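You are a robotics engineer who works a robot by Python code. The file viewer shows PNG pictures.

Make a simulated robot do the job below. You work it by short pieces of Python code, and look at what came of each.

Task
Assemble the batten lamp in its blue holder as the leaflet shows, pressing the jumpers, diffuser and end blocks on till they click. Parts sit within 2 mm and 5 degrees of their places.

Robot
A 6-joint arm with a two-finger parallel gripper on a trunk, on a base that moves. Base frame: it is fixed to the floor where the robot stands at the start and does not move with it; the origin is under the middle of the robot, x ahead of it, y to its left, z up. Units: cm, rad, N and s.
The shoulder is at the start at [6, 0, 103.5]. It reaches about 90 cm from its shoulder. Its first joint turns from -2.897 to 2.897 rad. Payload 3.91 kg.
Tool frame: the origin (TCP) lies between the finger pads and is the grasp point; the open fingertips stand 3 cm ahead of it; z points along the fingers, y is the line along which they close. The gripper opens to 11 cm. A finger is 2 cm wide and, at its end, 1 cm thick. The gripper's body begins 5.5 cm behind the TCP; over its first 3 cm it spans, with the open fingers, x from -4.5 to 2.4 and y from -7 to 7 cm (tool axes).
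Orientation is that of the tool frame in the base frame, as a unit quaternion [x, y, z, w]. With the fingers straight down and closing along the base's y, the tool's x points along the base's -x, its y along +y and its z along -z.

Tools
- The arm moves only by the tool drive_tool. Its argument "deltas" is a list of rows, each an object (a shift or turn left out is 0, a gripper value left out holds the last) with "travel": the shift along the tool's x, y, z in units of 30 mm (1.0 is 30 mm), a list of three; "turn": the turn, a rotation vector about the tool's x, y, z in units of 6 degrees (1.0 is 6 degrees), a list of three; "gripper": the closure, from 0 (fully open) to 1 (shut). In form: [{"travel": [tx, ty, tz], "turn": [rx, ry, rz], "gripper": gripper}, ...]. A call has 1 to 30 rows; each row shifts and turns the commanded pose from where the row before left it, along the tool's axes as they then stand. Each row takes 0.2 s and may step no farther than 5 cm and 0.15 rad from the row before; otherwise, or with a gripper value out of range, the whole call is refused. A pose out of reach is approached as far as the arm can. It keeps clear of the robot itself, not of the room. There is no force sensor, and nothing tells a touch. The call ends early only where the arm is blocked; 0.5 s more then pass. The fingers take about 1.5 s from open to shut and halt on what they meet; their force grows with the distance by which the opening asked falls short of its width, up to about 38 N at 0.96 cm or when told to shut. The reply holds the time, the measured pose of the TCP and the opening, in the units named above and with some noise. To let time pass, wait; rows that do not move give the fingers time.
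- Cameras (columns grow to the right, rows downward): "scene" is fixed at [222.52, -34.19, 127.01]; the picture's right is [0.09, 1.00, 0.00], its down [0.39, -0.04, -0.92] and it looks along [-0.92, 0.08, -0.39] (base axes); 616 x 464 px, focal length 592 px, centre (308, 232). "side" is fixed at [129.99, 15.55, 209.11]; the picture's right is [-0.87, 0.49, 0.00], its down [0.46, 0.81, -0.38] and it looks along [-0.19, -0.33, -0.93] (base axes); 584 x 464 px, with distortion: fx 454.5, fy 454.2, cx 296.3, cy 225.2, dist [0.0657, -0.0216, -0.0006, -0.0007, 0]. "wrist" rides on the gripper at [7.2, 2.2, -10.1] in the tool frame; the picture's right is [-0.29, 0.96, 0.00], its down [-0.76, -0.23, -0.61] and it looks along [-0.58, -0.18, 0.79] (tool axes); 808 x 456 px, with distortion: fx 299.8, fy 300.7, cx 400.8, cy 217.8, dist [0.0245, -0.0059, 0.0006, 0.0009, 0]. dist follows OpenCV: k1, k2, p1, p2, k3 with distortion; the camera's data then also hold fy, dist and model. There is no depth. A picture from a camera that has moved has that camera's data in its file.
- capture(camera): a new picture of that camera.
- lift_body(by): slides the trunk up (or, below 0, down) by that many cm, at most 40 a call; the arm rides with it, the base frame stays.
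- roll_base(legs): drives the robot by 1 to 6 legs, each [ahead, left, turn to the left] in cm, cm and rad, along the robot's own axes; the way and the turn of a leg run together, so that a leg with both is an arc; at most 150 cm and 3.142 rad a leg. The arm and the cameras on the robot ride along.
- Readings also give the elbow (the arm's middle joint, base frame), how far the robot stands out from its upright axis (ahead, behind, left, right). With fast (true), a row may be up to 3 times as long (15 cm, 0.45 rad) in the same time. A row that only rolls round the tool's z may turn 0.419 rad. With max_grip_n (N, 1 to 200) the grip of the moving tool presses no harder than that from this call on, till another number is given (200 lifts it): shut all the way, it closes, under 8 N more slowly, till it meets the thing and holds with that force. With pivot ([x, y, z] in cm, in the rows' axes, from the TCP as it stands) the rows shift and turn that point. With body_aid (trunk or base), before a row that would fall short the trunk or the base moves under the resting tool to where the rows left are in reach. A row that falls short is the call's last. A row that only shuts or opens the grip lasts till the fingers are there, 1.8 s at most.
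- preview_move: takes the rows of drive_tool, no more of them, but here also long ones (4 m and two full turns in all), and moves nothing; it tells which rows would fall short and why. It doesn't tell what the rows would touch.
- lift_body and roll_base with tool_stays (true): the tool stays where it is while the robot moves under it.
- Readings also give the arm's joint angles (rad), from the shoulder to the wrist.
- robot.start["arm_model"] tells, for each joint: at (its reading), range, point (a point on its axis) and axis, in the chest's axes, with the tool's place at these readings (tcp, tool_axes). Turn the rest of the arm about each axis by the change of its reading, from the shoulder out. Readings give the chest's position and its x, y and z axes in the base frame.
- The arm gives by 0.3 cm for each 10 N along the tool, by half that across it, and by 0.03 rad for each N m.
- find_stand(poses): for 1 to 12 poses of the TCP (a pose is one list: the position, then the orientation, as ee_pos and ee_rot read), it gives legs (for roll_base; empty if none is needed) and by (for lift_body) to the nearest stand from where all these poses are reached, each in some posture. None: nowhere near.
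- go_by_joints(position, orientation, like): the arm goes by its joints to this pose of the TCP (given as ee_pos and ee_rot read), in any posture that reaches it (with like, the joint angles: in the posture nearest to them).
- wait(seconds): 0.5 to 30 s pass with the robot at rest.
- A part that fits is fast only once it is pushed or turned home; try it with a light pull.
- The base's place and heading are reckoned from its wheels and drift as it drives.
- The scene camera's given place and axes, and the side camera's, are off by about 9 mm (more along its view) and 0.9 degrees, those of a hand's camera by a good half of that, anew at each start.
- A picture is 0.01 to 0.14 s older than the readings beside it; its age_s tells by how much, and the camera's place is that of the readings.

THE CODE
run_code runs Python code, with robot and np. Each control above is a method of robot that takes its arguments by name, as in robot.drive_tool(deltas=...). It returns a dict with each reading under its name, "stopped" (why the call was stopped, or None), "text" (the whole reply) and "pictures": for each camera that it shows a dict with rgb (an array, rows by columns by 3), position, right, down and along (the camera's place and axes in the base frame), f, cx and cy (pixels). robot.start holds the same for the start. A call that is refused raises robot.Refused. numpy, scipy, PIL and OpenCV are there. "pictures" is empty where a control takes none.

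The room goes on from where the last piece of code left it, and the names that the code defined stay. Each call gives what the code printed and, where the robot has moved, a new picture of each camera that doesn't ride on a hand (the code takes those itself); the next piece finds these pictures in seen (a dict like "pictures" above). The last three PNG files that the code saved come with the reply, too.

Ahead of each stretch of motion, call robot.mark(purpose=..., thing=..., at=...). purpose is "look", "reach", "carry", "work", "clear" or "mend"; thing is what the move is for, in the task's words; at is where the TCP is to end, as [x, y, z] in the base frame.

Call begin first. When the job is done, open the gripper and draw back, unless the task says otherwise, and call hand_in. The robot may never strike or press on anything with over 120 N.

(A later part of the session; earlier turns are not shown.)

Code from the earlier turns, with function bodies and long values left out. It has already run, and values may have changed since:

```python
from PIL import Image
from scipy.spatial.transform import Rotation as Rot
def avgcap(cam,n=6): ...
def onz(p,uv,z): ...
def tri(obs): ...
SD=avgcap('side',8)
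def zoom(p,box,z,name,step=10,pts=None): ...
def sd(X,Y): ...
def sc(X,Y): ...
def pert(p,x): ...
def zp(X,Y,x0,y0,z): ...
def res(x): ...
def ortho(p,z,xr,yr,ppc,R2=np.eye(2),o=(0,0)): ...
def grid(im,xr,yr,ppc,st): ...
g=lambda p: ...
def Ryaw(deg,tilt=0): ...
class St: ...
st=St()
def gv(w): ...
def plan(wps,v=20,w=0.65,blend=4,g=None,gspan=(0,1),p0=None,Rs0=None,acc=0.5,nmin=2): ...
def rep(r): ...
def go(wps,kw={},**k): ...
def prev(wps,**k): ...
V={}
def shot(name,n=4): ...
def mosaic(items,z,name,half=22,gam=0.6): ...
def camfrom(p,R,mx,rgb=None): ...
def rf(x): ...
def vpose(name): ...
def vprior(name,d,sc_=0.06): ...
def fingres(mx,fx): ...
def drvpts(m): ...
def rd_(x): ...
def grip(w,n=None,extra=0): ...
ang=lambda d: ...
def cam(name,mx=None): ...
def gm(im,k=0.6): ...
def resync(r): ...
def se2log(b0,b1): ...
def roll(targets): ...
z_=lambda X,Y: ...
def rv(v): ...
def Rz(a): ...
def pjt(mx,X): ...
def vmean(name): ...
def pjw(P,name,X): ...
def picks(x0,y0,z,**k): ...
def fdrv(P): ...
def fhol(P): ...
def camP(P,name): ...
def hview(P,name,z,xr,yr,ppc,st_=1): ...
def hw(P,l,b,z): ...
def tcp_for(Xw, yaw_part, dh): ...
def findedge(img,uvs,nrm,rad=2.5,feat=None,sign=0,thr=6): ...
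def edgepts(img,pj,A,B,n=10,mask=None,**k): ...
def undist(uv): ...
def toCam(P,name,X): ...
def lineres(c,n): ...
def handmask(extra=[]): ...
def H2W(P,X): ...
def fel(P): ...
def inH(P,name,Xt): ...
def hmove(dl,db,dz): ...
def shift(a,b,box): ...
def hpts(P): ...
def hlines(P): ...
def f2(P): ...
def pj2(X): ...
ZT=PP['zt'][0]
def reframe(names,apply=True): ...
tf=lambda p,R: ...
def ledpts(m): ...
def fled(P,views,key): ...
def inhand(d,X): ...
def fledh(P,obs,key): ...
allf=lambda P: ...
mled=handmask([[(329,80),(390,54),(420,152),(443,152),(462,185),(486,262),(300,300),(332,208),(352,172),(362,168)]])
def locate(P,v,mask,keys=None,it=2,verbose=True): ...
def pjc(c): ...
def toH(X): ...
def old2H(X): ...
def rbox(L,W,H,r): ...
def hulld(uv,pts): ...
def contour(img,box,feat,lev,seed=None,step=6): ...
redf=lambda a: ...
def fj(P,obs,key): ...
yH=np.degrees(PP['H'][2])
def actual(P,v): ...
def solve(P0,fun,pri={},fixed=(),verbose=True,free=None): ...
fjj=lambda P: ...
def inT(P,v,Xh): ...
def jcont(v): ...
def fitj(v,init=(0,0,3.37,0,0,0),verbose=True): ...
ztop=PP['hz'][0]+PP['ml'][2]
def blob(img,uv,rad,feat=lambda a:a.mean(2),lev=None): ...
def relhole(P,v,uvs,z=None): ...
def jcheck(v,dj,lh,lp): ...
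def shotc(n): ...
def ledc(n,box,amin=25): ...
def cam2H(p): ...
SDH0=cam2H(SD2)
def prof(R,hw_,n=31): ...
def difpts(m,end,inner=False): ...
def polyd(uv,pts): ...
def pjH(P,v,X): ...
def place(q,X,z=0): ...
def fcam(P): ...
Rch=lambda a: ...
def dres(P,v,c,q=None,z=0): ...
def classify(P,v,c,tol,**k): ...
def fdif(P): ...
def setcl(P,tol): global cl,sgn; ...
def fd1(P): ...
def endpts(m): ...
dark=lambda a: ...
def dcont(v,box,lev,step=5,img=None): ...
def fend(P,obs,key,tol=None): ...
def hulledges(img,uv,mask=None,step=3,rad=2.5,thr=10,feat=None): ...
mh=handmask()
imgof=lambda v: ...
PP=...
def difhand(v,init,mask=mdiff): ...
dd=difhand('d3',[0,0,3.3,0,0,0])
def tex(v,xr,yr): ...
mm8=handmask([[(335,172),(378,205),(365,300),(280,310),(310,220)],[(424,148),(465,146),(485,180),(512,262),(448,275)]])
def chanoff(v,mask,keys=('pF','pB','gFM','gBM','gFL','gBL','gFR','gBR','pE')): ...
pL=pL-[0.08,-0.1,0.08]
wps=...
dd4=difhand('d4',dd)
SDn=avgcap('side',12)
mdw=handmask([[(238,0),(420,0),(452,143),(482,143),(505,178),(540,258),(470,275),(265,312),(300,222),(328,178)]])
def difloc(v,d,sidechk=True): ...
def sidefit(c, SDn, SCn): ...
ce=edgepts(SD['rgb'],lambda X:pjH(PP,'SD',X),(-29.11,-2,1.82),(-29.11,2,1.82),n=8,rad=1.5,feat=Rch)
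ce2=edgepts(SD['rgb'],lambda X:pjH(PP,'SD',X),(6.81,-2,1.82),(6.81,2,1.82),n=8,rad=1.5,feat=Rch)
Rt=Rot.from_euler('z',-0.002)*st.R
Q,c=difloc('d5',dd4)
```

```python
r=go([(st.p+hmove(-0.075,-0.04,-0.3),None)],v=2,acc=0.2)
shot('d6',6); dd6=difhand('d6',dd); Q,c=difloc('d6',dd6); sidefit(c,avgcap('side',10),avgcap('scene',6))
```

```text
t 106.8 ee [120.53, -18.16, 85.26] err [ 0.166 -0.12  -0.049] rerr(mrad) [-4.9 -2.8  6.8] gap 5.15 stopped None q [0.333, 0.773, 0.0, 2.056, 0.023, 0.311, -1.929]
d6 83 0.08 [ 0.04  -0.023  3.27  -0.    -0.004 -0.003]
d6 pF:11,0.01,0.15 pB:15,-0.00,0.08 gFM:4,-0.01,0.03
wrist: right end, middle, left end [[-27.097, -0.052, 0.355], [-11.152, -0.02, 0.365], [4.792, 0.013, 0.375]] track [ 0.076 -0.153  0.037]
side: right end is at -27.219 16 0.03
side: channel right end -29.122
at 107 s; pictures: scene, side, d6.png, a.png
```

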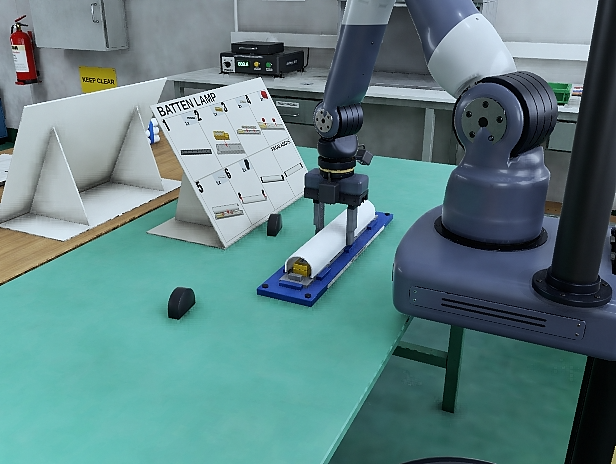

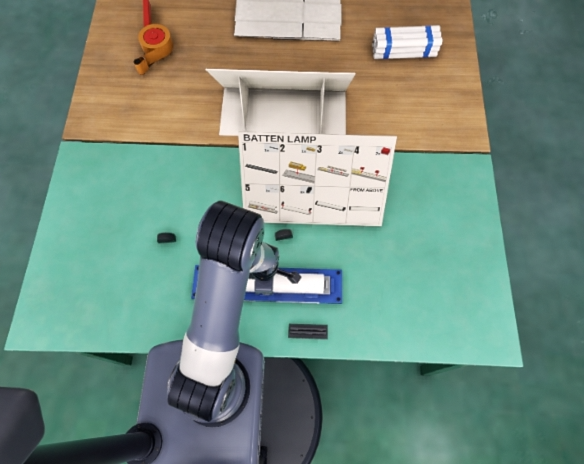

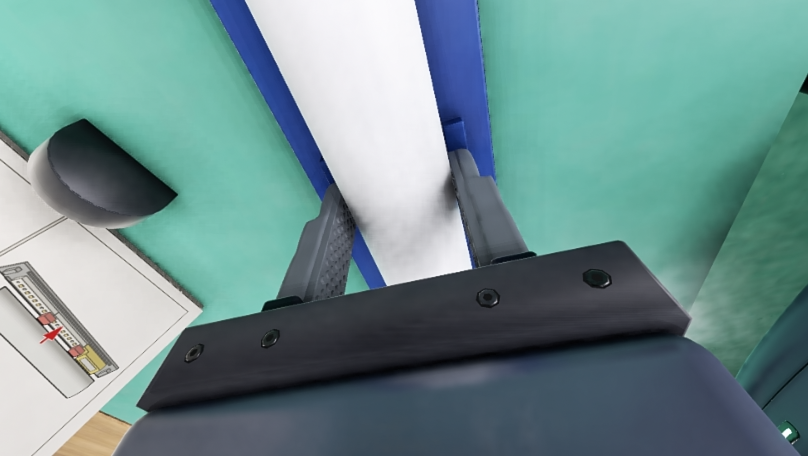

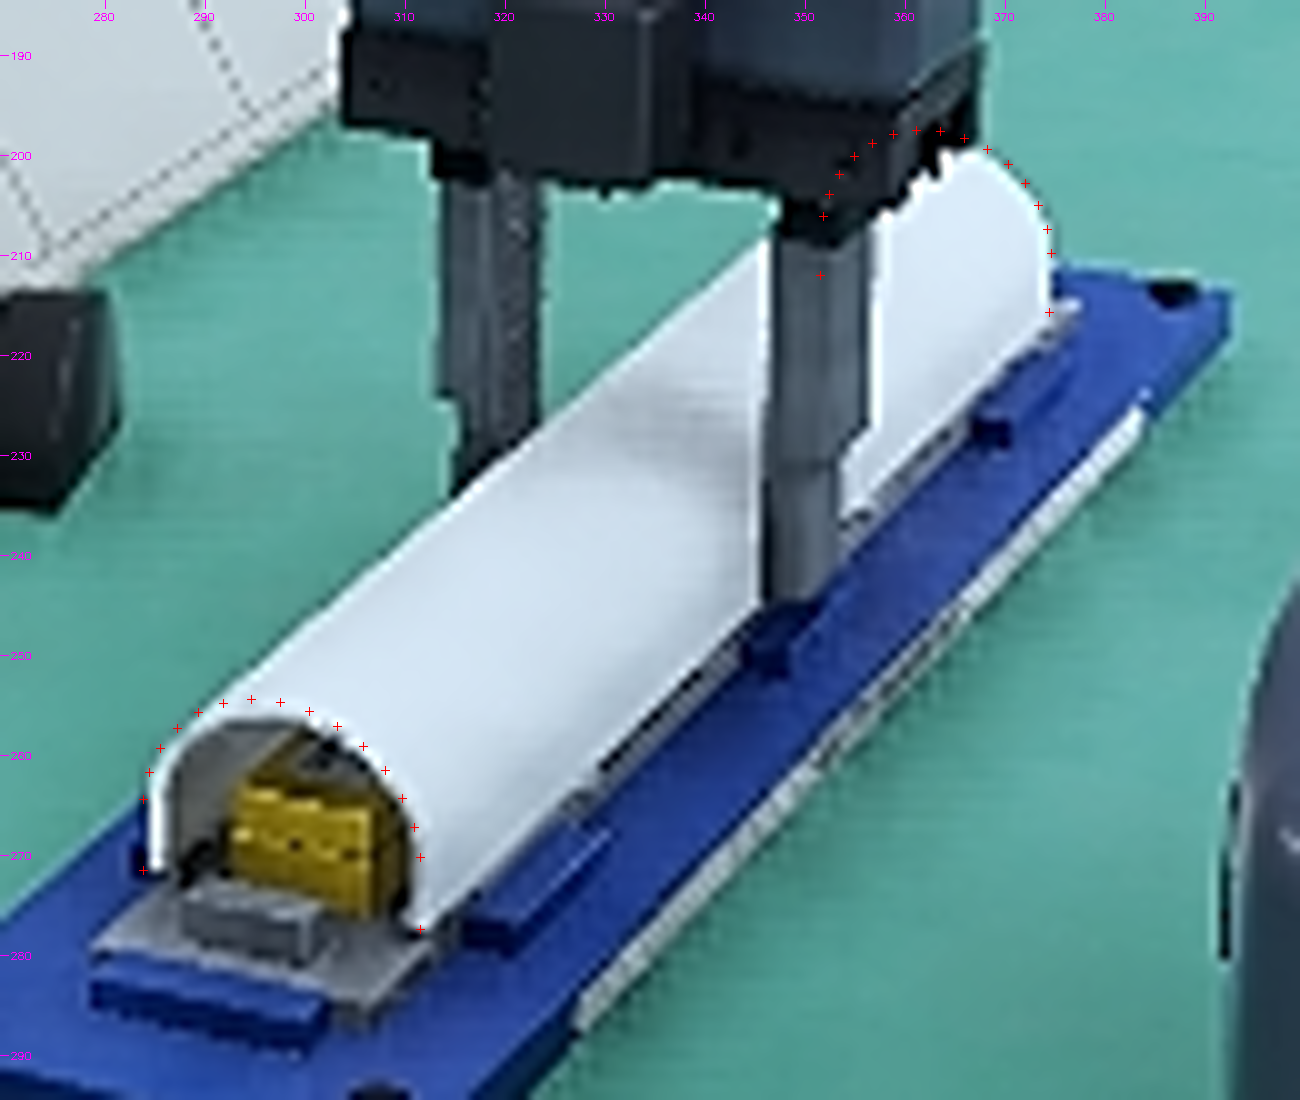

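```python
pseat=st.p+hmove(0.015,0.01,-0.365)
robot.mark(purpose='work',thing='diffuser',at=pseat.tolist())
r=go([(pseat+[0,0,-0.9],None)],v=1.8,acc=0.2)
shotc('d7'); dd7=difhand('d7',dd); Q,c=difloc('d7',dd7); sidefit(c,avgcap('side',10),avgcap('scene',6))
```

```text
t 108.0 ee [120.38, -18.14, 84.99] err [-0.002 -0.1    0.946] rerr(mrad) [ 1.9 -0.5  4.9] gap 5.15 stopped None q [0.33, 0.785, 0.0, 2.047, 0.0, 0.312, -1.904]
d7 83 0.09 [ 0.04  -0.027  3.268 -0.    -0.005 -0.003]
d7 pF:10,0.01,0.13 pB:15,-0.00,0.04 gFM:4,-0.01,0.14
wrist: right end, middle, left end [[-27.12, -0.001, 0.178], [-11.175, 0.016, 0.114], [4.769, 0.033, 0.05]] track [ 0.064 -0.122  1.048]
side: right end is at -27.247 17 0.12
side: channel right end -29.147
at 108 s; pictures: scene, side, d7.png, a.png
```

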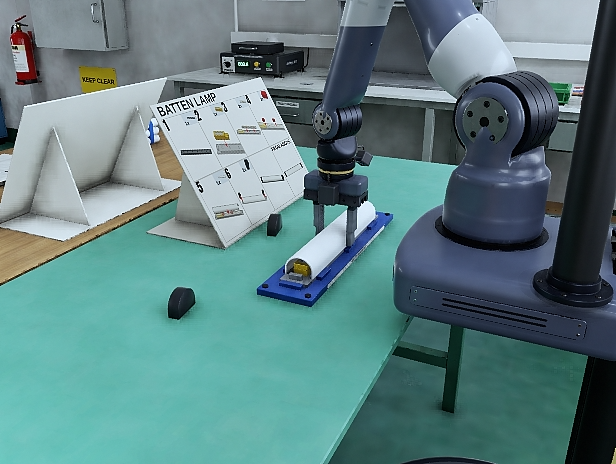

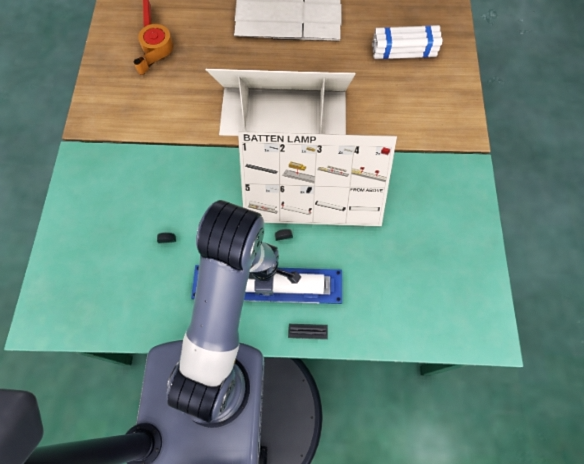

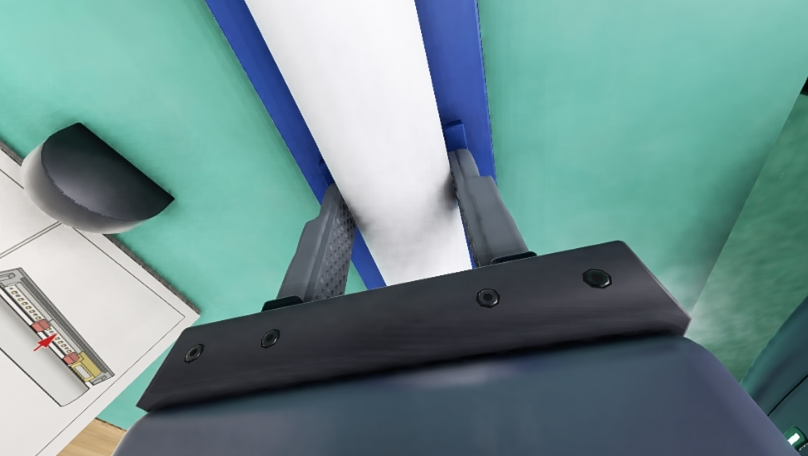

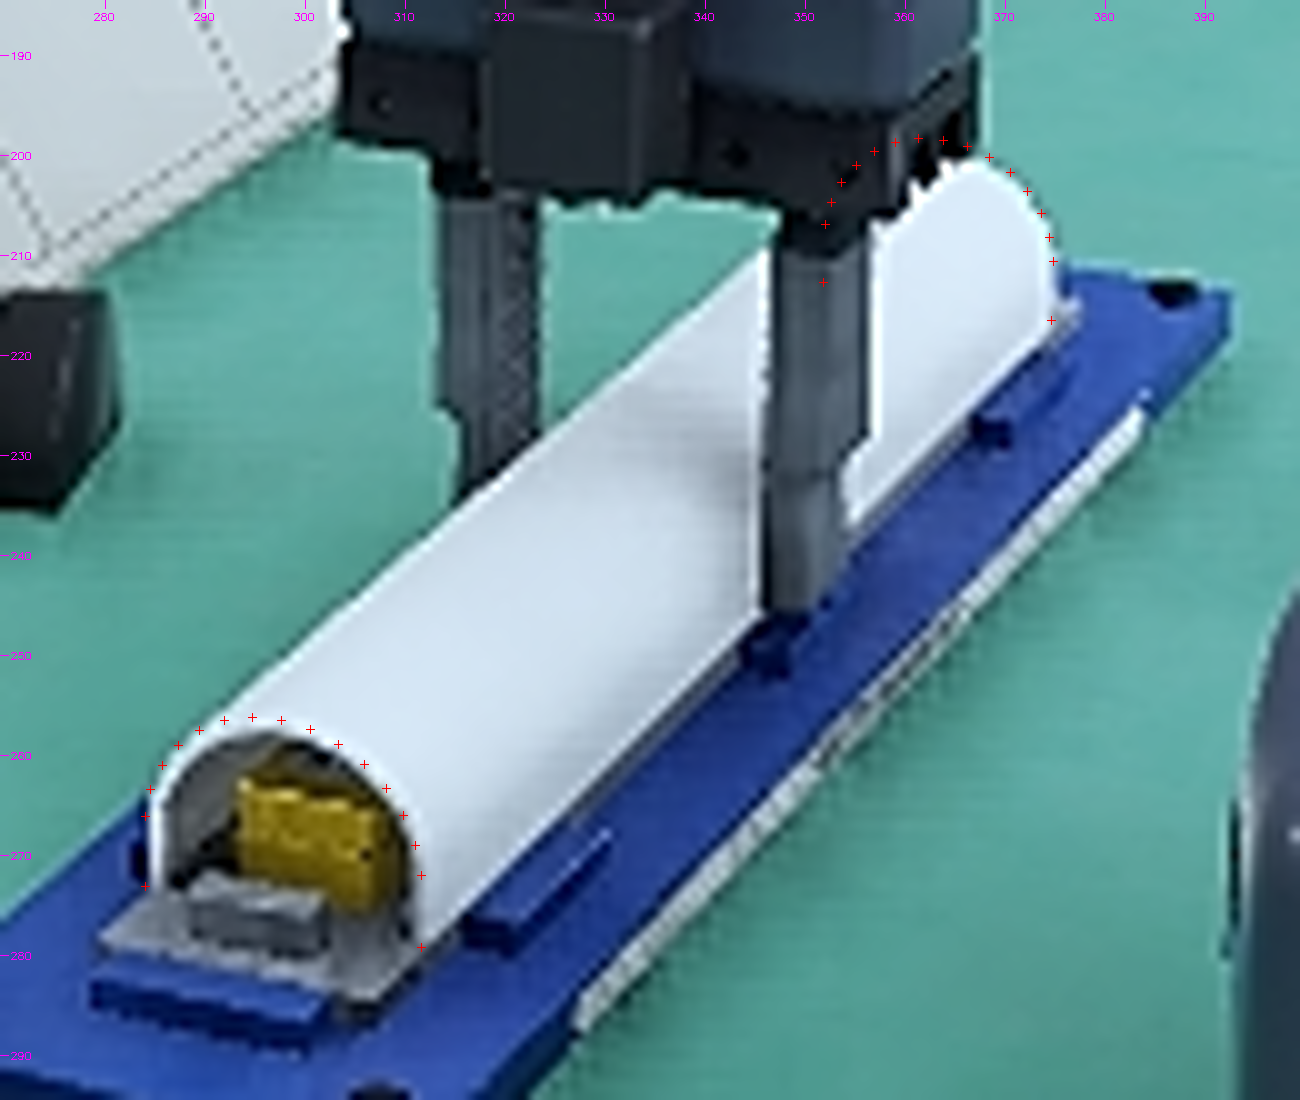

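```python
SCa=avgcap('scene',8); SDa=avgcap('side',8)
pseat=pseat+[0,0,0.1]
r=go([(pseat+[0,0,0.33],None)],v=2.5,acc=0.2)
shot('d8'); dd8=difhand('d8',dd); Q,c=difloc('d8',dd8)
SCb=avgcap('scene',8)
Image.fromarray(np.hstack([zoom(p_,(270,240,340,295),13,'tmp.jpg',10) for p_ in(SCa,SCb)])).save('a.png')
Image.fromarray(np.hstack([zoom(p_,(335,195,400,255),13,'tmp.jpg',10) for p_ in(SCa,SCb)])).save('b.png')
```

```text
t 109.3 ee [120.39, -18.22, 85.36] err [ 0.008 -0.18  -0.014] rerr(mrad) [-2.5 -1.4  3. ] gap 5.15 stopped None q [0.332, 0.773, 0.0, 2.058, 0.005, 0.309, -1.908]
d8 82 0.08 [ 0.04  -0.025  3.256 -0.    -0.004 -0.003]
d8 pF:11,-0.01,0.10 pB:16,0.00,0.05 gFM:3,-0.01,0.05
wrist: right end, middle, left end [[-27.112, 0.023, 0.353], [-11.167, 0.025, 0.304], [4.777, 0.028, 0.254]] track [ 0.077 -0.114 -0.105]
at 109 s; pictures: scene, side, d8.png, a.png, b.png
```

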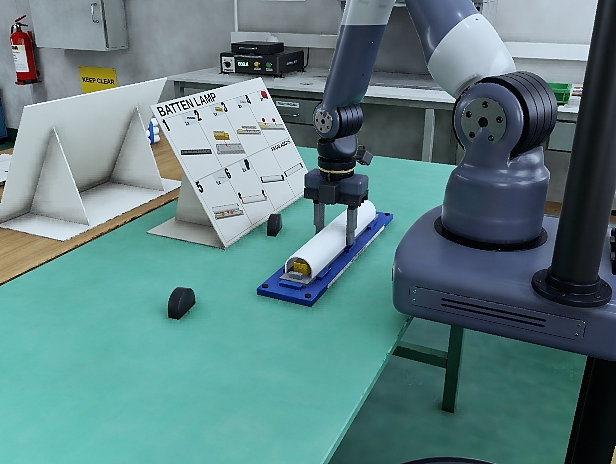

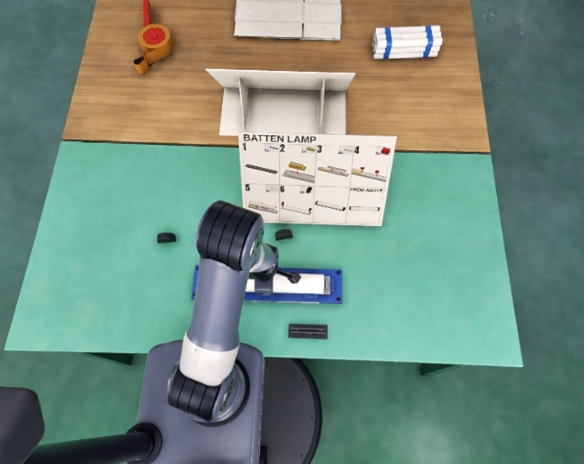

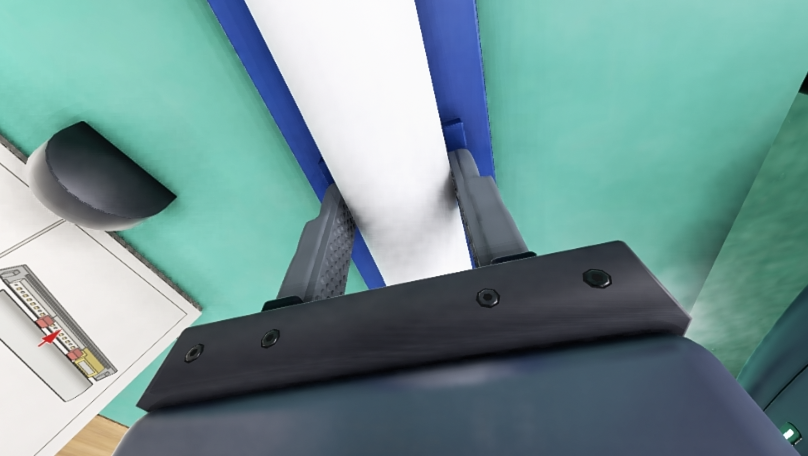

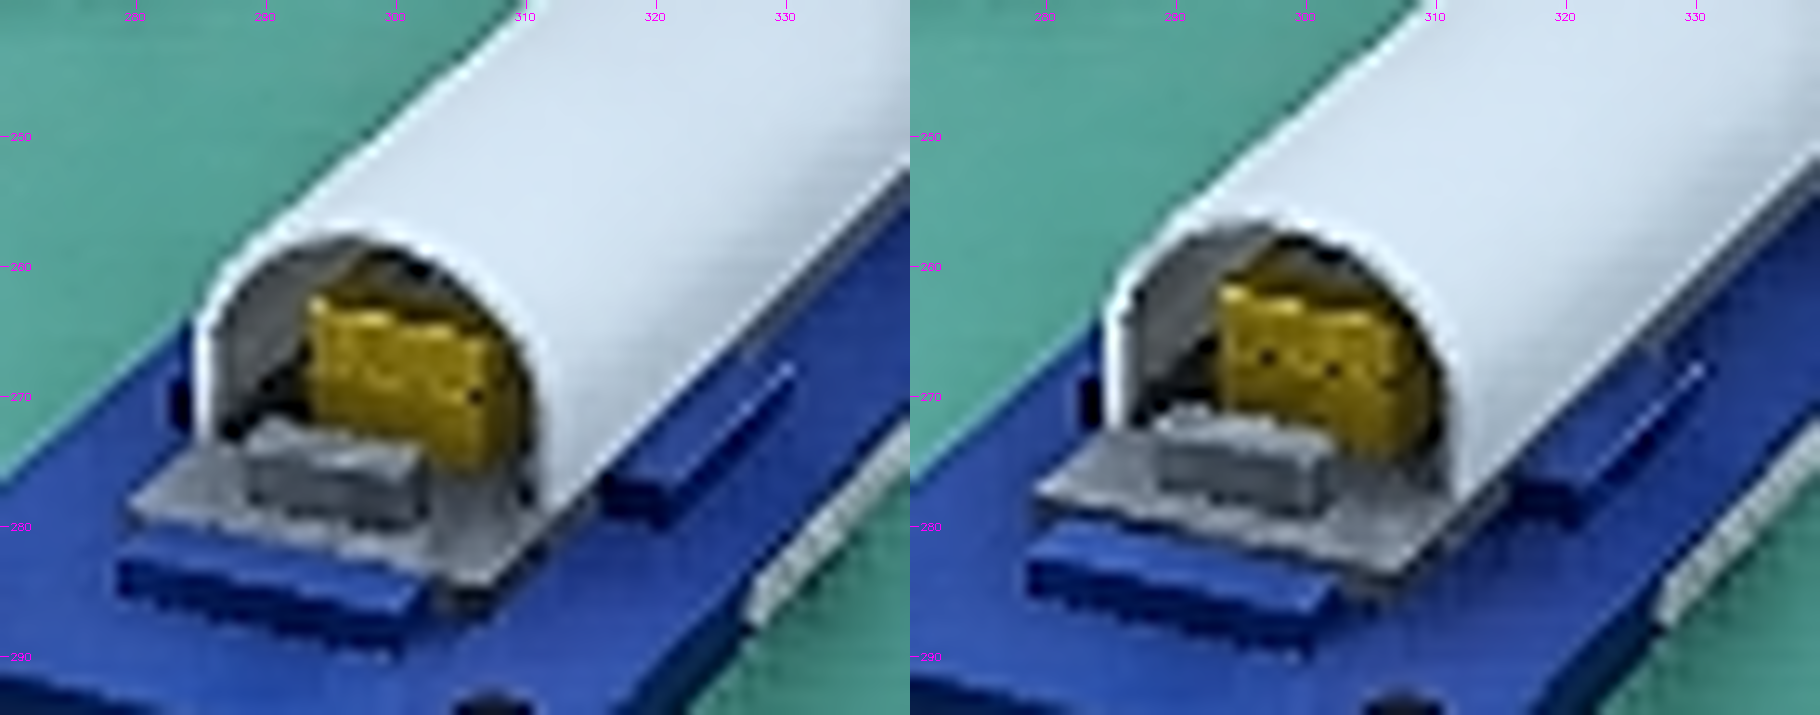

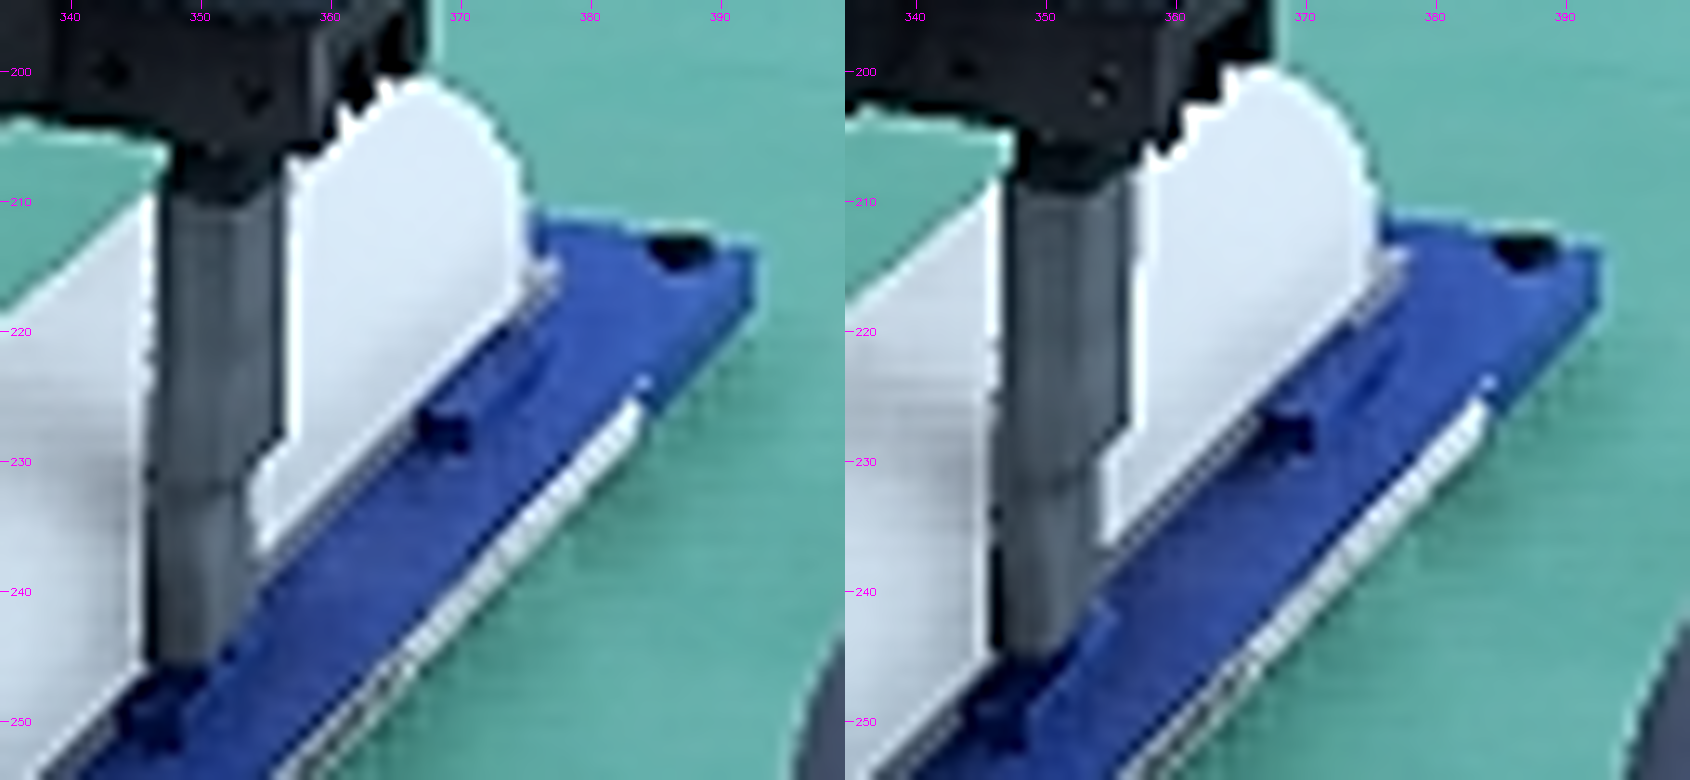

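```python
r=go([(pseat+[0,0,-0.05],None)],v=2,acc=0.2)
robot.mark(purpose='clear',thing='diffuser',at=(st.p+[0,0,4.5]).tolist())
r=grip(7.4)
def endgrasp(q):
    Rt=Ryaw(yH-90+np.degrees(q[2])); return hw(PP,q[0],q[1],3.33)+Rt.apply([0.25,0,0]),Rt
pE,RE=endgrasp(PP['EA']); e=np.array([0.1,-0.1,0.05])
robot.mark(purpose='reach',thing='end block',at=pE.tolist())
wps=[(st.p+[0,0,5.2],None),(pE-e+hmove(0.5,2.5,6.2),Ryaw(yH-70)),(pE-e+[0,0,4],RE)]
prev(wps+[(pE,RE)])
r=go(wps,v=14,w=0.7,blend=2)
shot('e1'); PP['v_e1']=np.zeros(6)
zoom(gm(V['e1']['rgb']),(290,70,520,250),5.5,'a.png',10,pjH(PP,'e1',place(PP['EA'],endpts(PP['me']))))
```

```text
t 109.8 ee [120.5, -18.17, 85.14] err [ 0.118 -0.13   0.146] rerr(mrad) [-0.5 -1.9  3. ] gap 5.15 stopped None q [0.33, 0.782, 0.0, 2.056, 0.003, 0.304, -1.906]
t 110.6 ee [120.49, -18.14, 84.88] err [ 0.108 -0.1   -0.114] rerr(mrad) [-0.5 -1.9  3. ] gap 7.44 stopped None q [0.332, 0.785, 0.0, 2.054, 0.002, 0.302, -1.904]
16 every row is in reach
t 114.0 ee [109.18, -28.81, 87.09] err [ 0.166 -0.187 -0.08 ] rerr(mrad) [ 1.2 -1.6  2.9] gap 7.44 stopped None q [0.309, 0.911, 0.0, 1.529, 0.0, 0.703, -0.522]
at 114 s; pictures: scene, side, e1.png, a.png
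```

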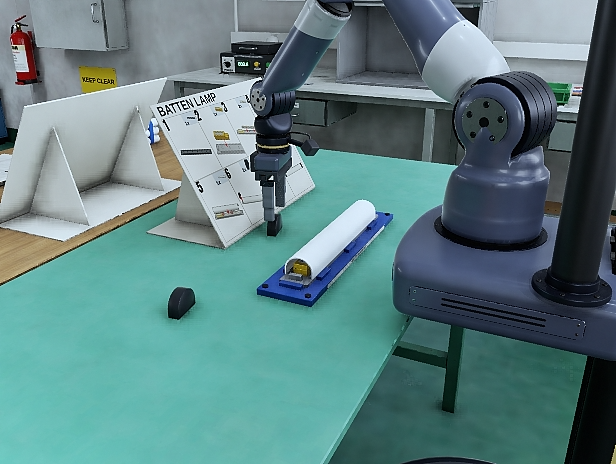

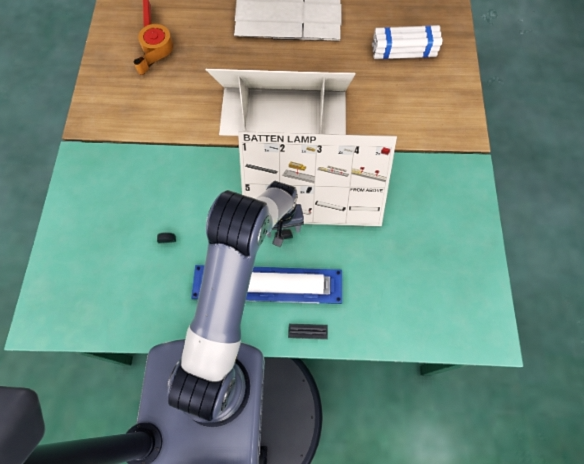

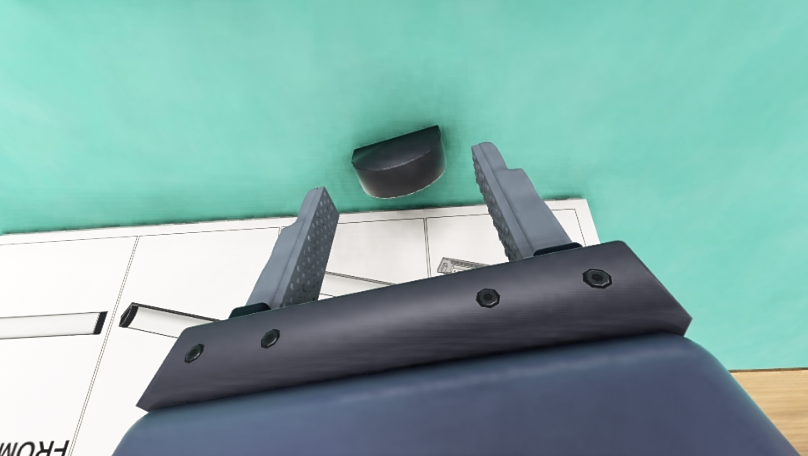

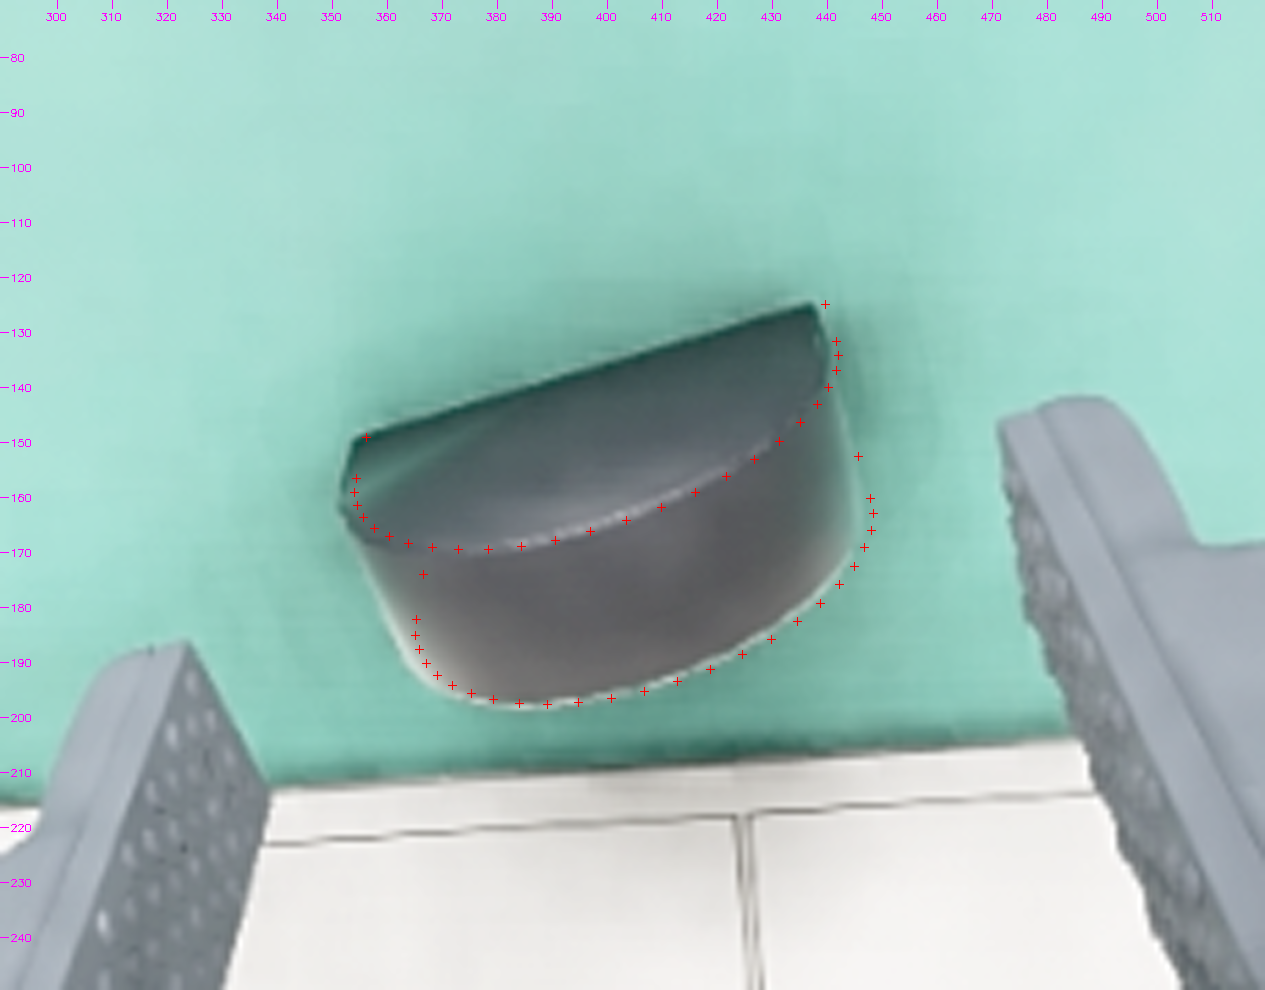

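```python
def endT(m): return endpts(m)[:,[1,0,2]]
def endhand(v,init,sig,mask=mh,bottom=True):
    d=np.array(init,float); X=endT(PP['me'])
    for rad in(5,2.5,1.75):
        e=hulledges(V[v]['rgb'],pjt(PP['mx'],inhand(d,X)),mask,step=3,rad=rad)
        d=solve(dict(d=d),lambda P:[hulld(pjt(PP['mx'],inhand(P['d'],X)),e)/0.7],pri=dict(d=(np.array(init),np.array(sig))),verbose=False)['d']
    print(v,len(e),hulld(pjt(PP['mx'],inhand(d,X)),e).std().round(2),d.round(4)); return d,e
zt_=vmean('e1')[0][2]-ZT
de,e_=endhand('e1',[-.25,0,zt_,0,0,0],[1,1,.04,.002,.002,.05]); print(zt_)
Rt=st.R*Rot.from_euler('z',-de[5]*.9)
r=go([(st.p+st.R.apply([(de[0]+.25)*.9,de[1]*.9,1.5]),Rt),(st.p+st.R.apply([(de[0]+.25)*.9,de[1]*.9,de[2]-3.33]),Rt)],v=7,blend=1,g=gv(6.9))
shot('e2'); de2,e_=endhand('e2',[-.25,0,3.33,0,0,0],[1,1,.06,.002,.002,.05])
assert abs(de2[0]+.25)<.25 and abs(de2[1])<.3
r=grip(0,38)
shot('e3')
zoom(gm(V['e3']['rgb']),(310,120,500,260),7,'a.png',10,pjt(PP['mx'],inhand(de2,endT(PP['me']))))
```

```text
e1 89 0.47 [-0.21  -0.119  7.302  0.     0.001  0.   ]
7.261225885804421
t 115.7 ee [108.86, -28.59, 83.1] err [-0.064 -0.037 -0.098] rerr(mrad) [-3.7 -5.1  1. ] gap 6.9 stopped None q [0.316, 1.002, 0.0, 1.513, 0.009, 0.625, -0.538]
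e2 107 0.62 [-0.228  0.115  3.138  0.    -0.001  0.004]
t 116.8 ee [108.9, -28.63, 83.13] err [-0.024 -0.077 -0.068] rerr(mrad) [-1.2  1.6  1. ] gap 5.31 stopped None q [0.312, 1.0, 0.0, 1.517, 0.0, 0.621, -0.525]
at 117 s; pictures: scene, side, e2.png, e3.png, a.png
```

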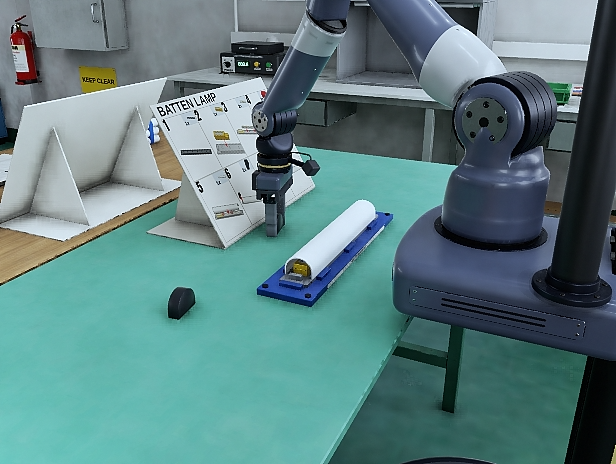

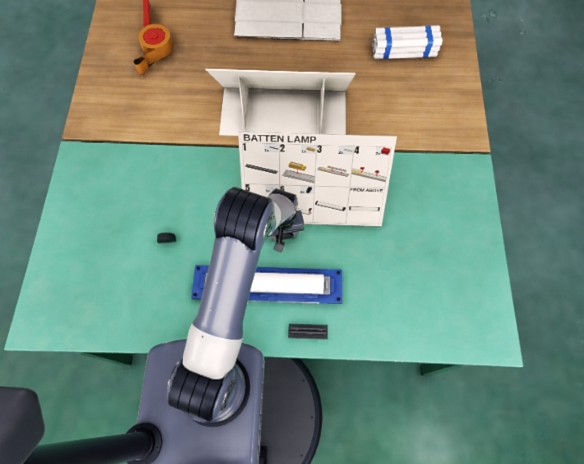

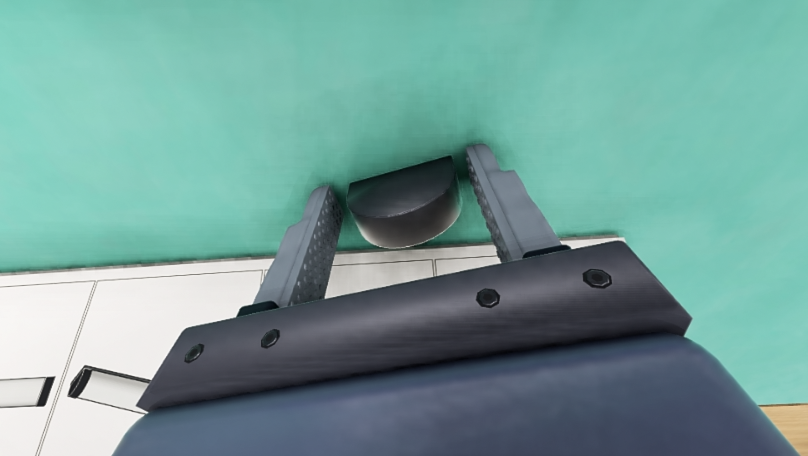

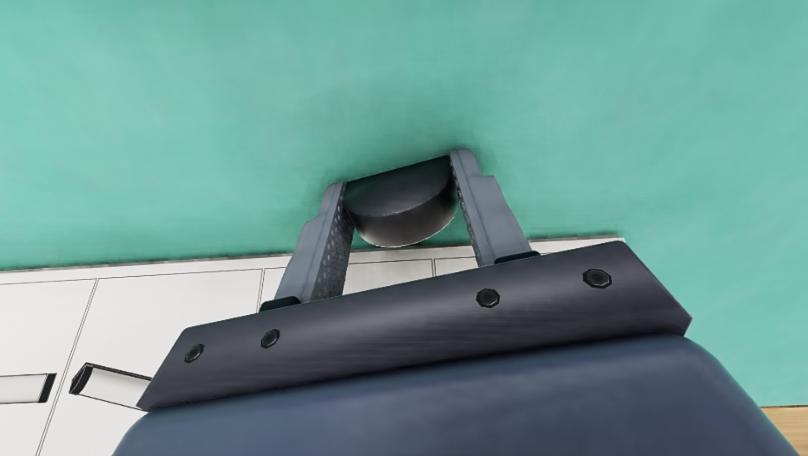

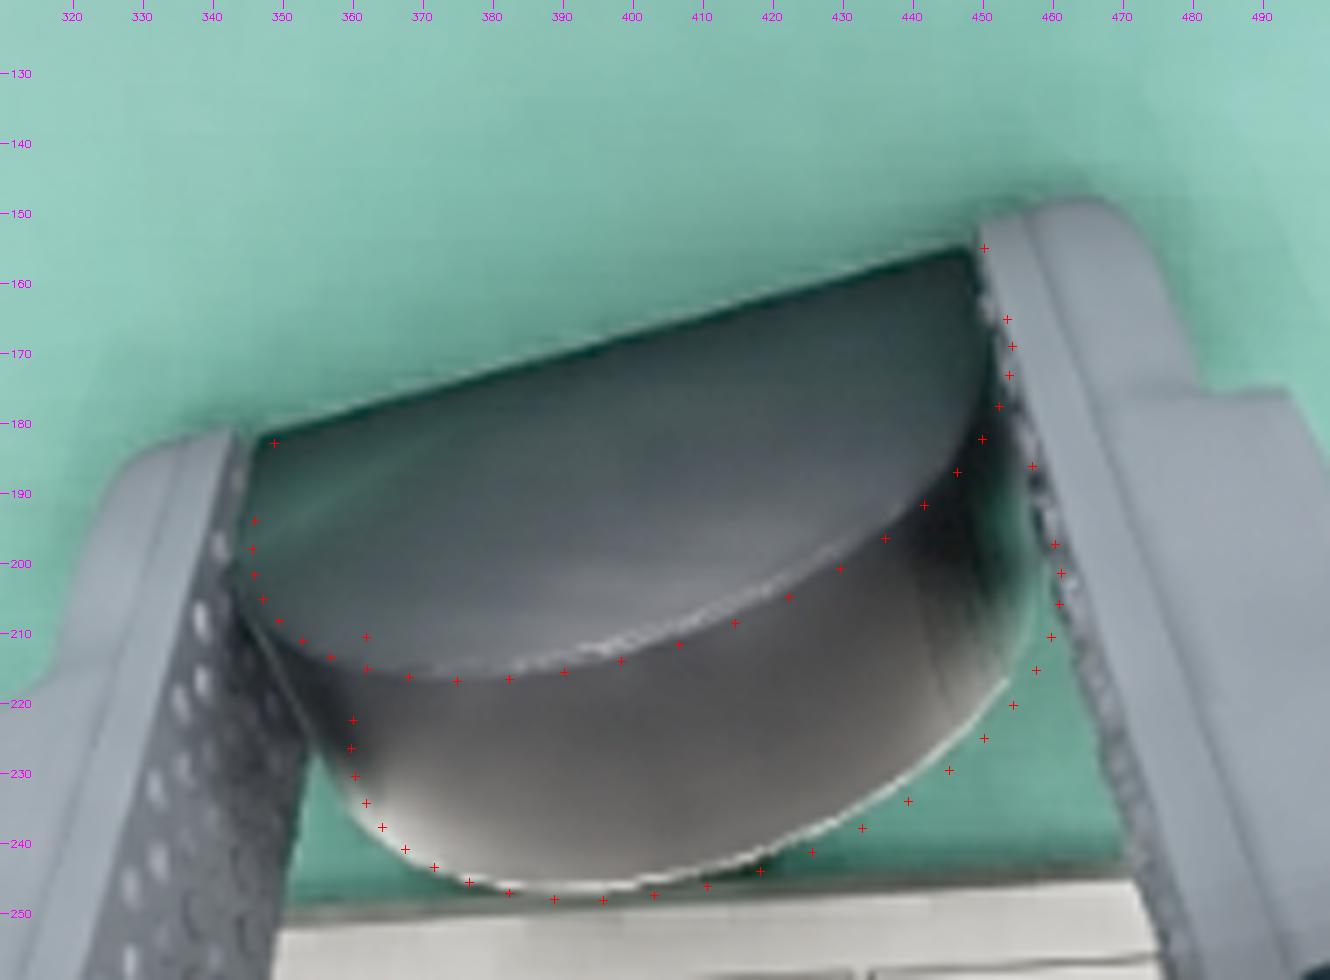

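```python
def endobs(v,d,mask):
    X=endT(PP['me']); e=hulledges(V[v]['rgb'],pjt(PP['mx'],inhand(d,X)),mask,step=3,rad=2)
    return e
mclosed=handmask([[(322,178),(352,178),(360,232),(350,300),(265,312),(300,222)],[(444,143),(482,143),(505,178),(540,258),(470,275),(452,215)]])
de3,_=endhand('e3',[de2[0],0,3.2,0,0,0],[1,.05,.06,.002,.002,.01],mclosed)
oe={'e1':endobs('e1',de,mh),'e2':endobs('e2',de2,mh),'e3':endobs('e3',de3,mclosed)}
def fe(P): return [hulld(pjt(PP['mx'],inhand(P['d'+v],endT(P['me']))),e)/1.0 for v,e in oe.items()]+[[(P['de2'][2]-P['de3'][2])/.03]]
zs_={v:vmean(v)[0][2]-ZT for v in oe}; print(zs_)
PE=solve(dict(me=PP['me'],de1=de,de2=de2,de3=de3),fe,pri={'me':(np.array([2.69,1.05,1.85]),np.array([.02,.06,.06])),**{'d'+v:(np.array([-.2,0,zs_[v],0,0,0]),np.array([1,1,.06,.003,.003,.05])) for v in oe}})
# right-hand tenon from the earlier close pictures
Qb,_=locate(PP,'b6',mled,verbose=False)
Image.fromarray(np.vstack([hview(Qb,'b6',ZT+z,(-31,-25),(-3,3),120,0.5) for z in (2.6,)])).save('a.png')
Image.fromarray(np.hstack([hview(PP,'k1',ZT+z,(-31,-25),(-3,3),120,0.5) for z in (2.6,1.82)])).save('b.png')
```

```text
e3 67 0.44 [-0.141 -0.012  3.148 -0.    -0.    -0.   ]
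{'e1': np.float64(7.261225885804421), 'e2': np.float64(3.2833774258123185), 'e3': np.float64(3.295672507779557)}
cost 38.0 n 284 par 21
me [2.671 1.097 1.826] +- [0.01  0.038 0.028]
de1 [-0.221 -0.122  7.363  0.     0.002  0.   ] +- [0.028 0.014 0.047 0.003 0.003 0.007]
de2 [-0.267  0.108  3.236  0.    -0.001  0.003] +- [0.025 0.011 0.036 0.003 0.003 0.006]
de3 [-0.179 -0.021  3.245 -0.     0.    -0.   ] +- [0.026 0.024 0.038 0.003 0.003 0.007]
at 117 s; pictures: a.png, b.png
```

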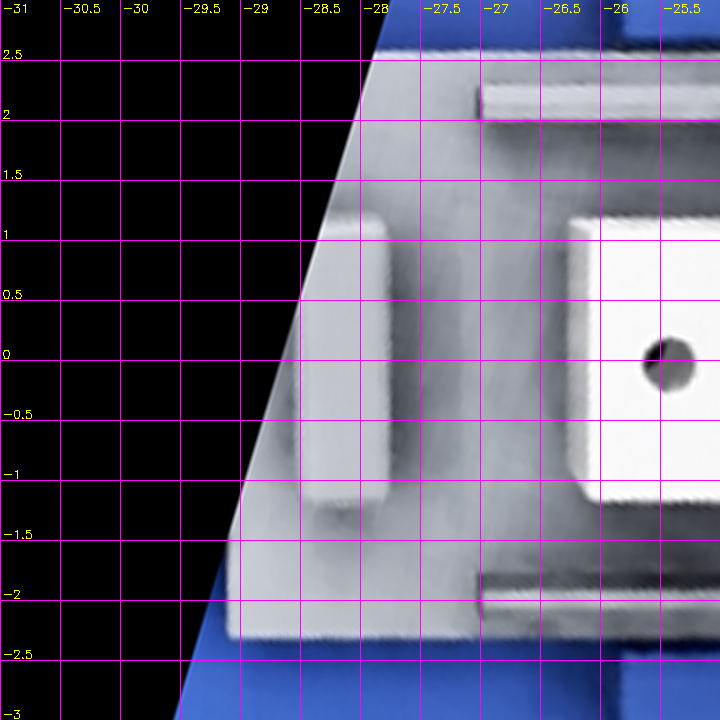

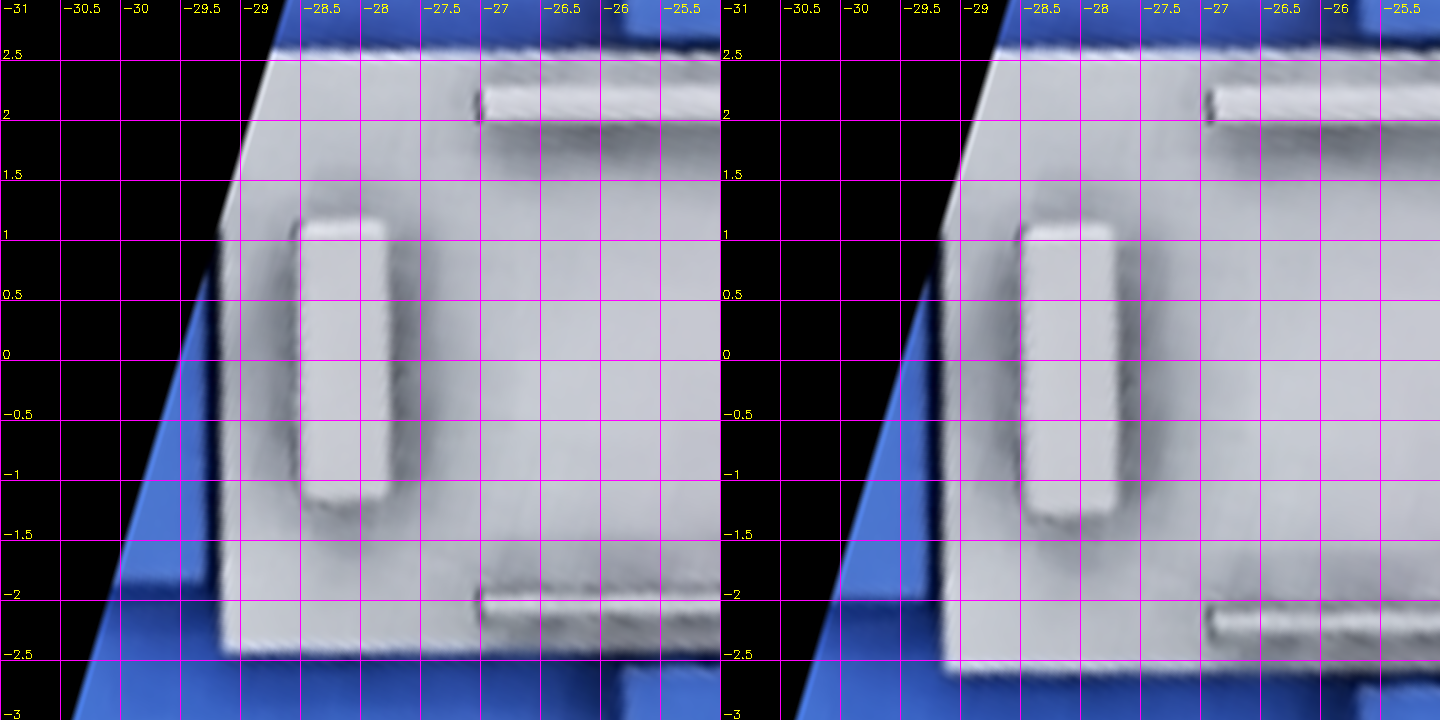

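```python
PP['me']=PE['me']; dE=PE['de3'].copy(); dE[1]=-0.01; dE[3:]=0
pL,Rt=tcp_for(hw(PP,-28.16,0.02,PP['hz'][0]),PP['H'][2]+np.pi,dE); pL=pL-[0.08,-0.11,0.05]; Rt=Rot.from_euler('z',-0.003)*Rt
robot.mark(purpose='carry',thing='end block',at=pL.tolist())
wps=[(st.p+[0,0,3.5],None),(st.p+hmove(-3.5,4,6.8),Ryaw(yH-55)),(pL+hmove(-.9,-1,5.4),Rt),(pL+hmove(-.35,0,4),Rt),(pL+hmove(-.3,0,2.2),Rt)]
r=go(wps,v=14,w=0.7,blend=2.5)
shot('e4',6)
zoom(gm(V['e4']['rgb'],.8),(260,20,530,270),5,'a.png',10)
```

```text
t 120.2 ee [105.47, -8.92, 87.11] err [ 0.004 -0.049  0.005] rerr(mrad) [0.  0.  0.9] gap 5.31 stopped None q [0.757, 0.819, 0.0, 1.758, 0.002, 0.564, -2.325]
at 120 s; pictures: scene, side, e4.png, a.png
```

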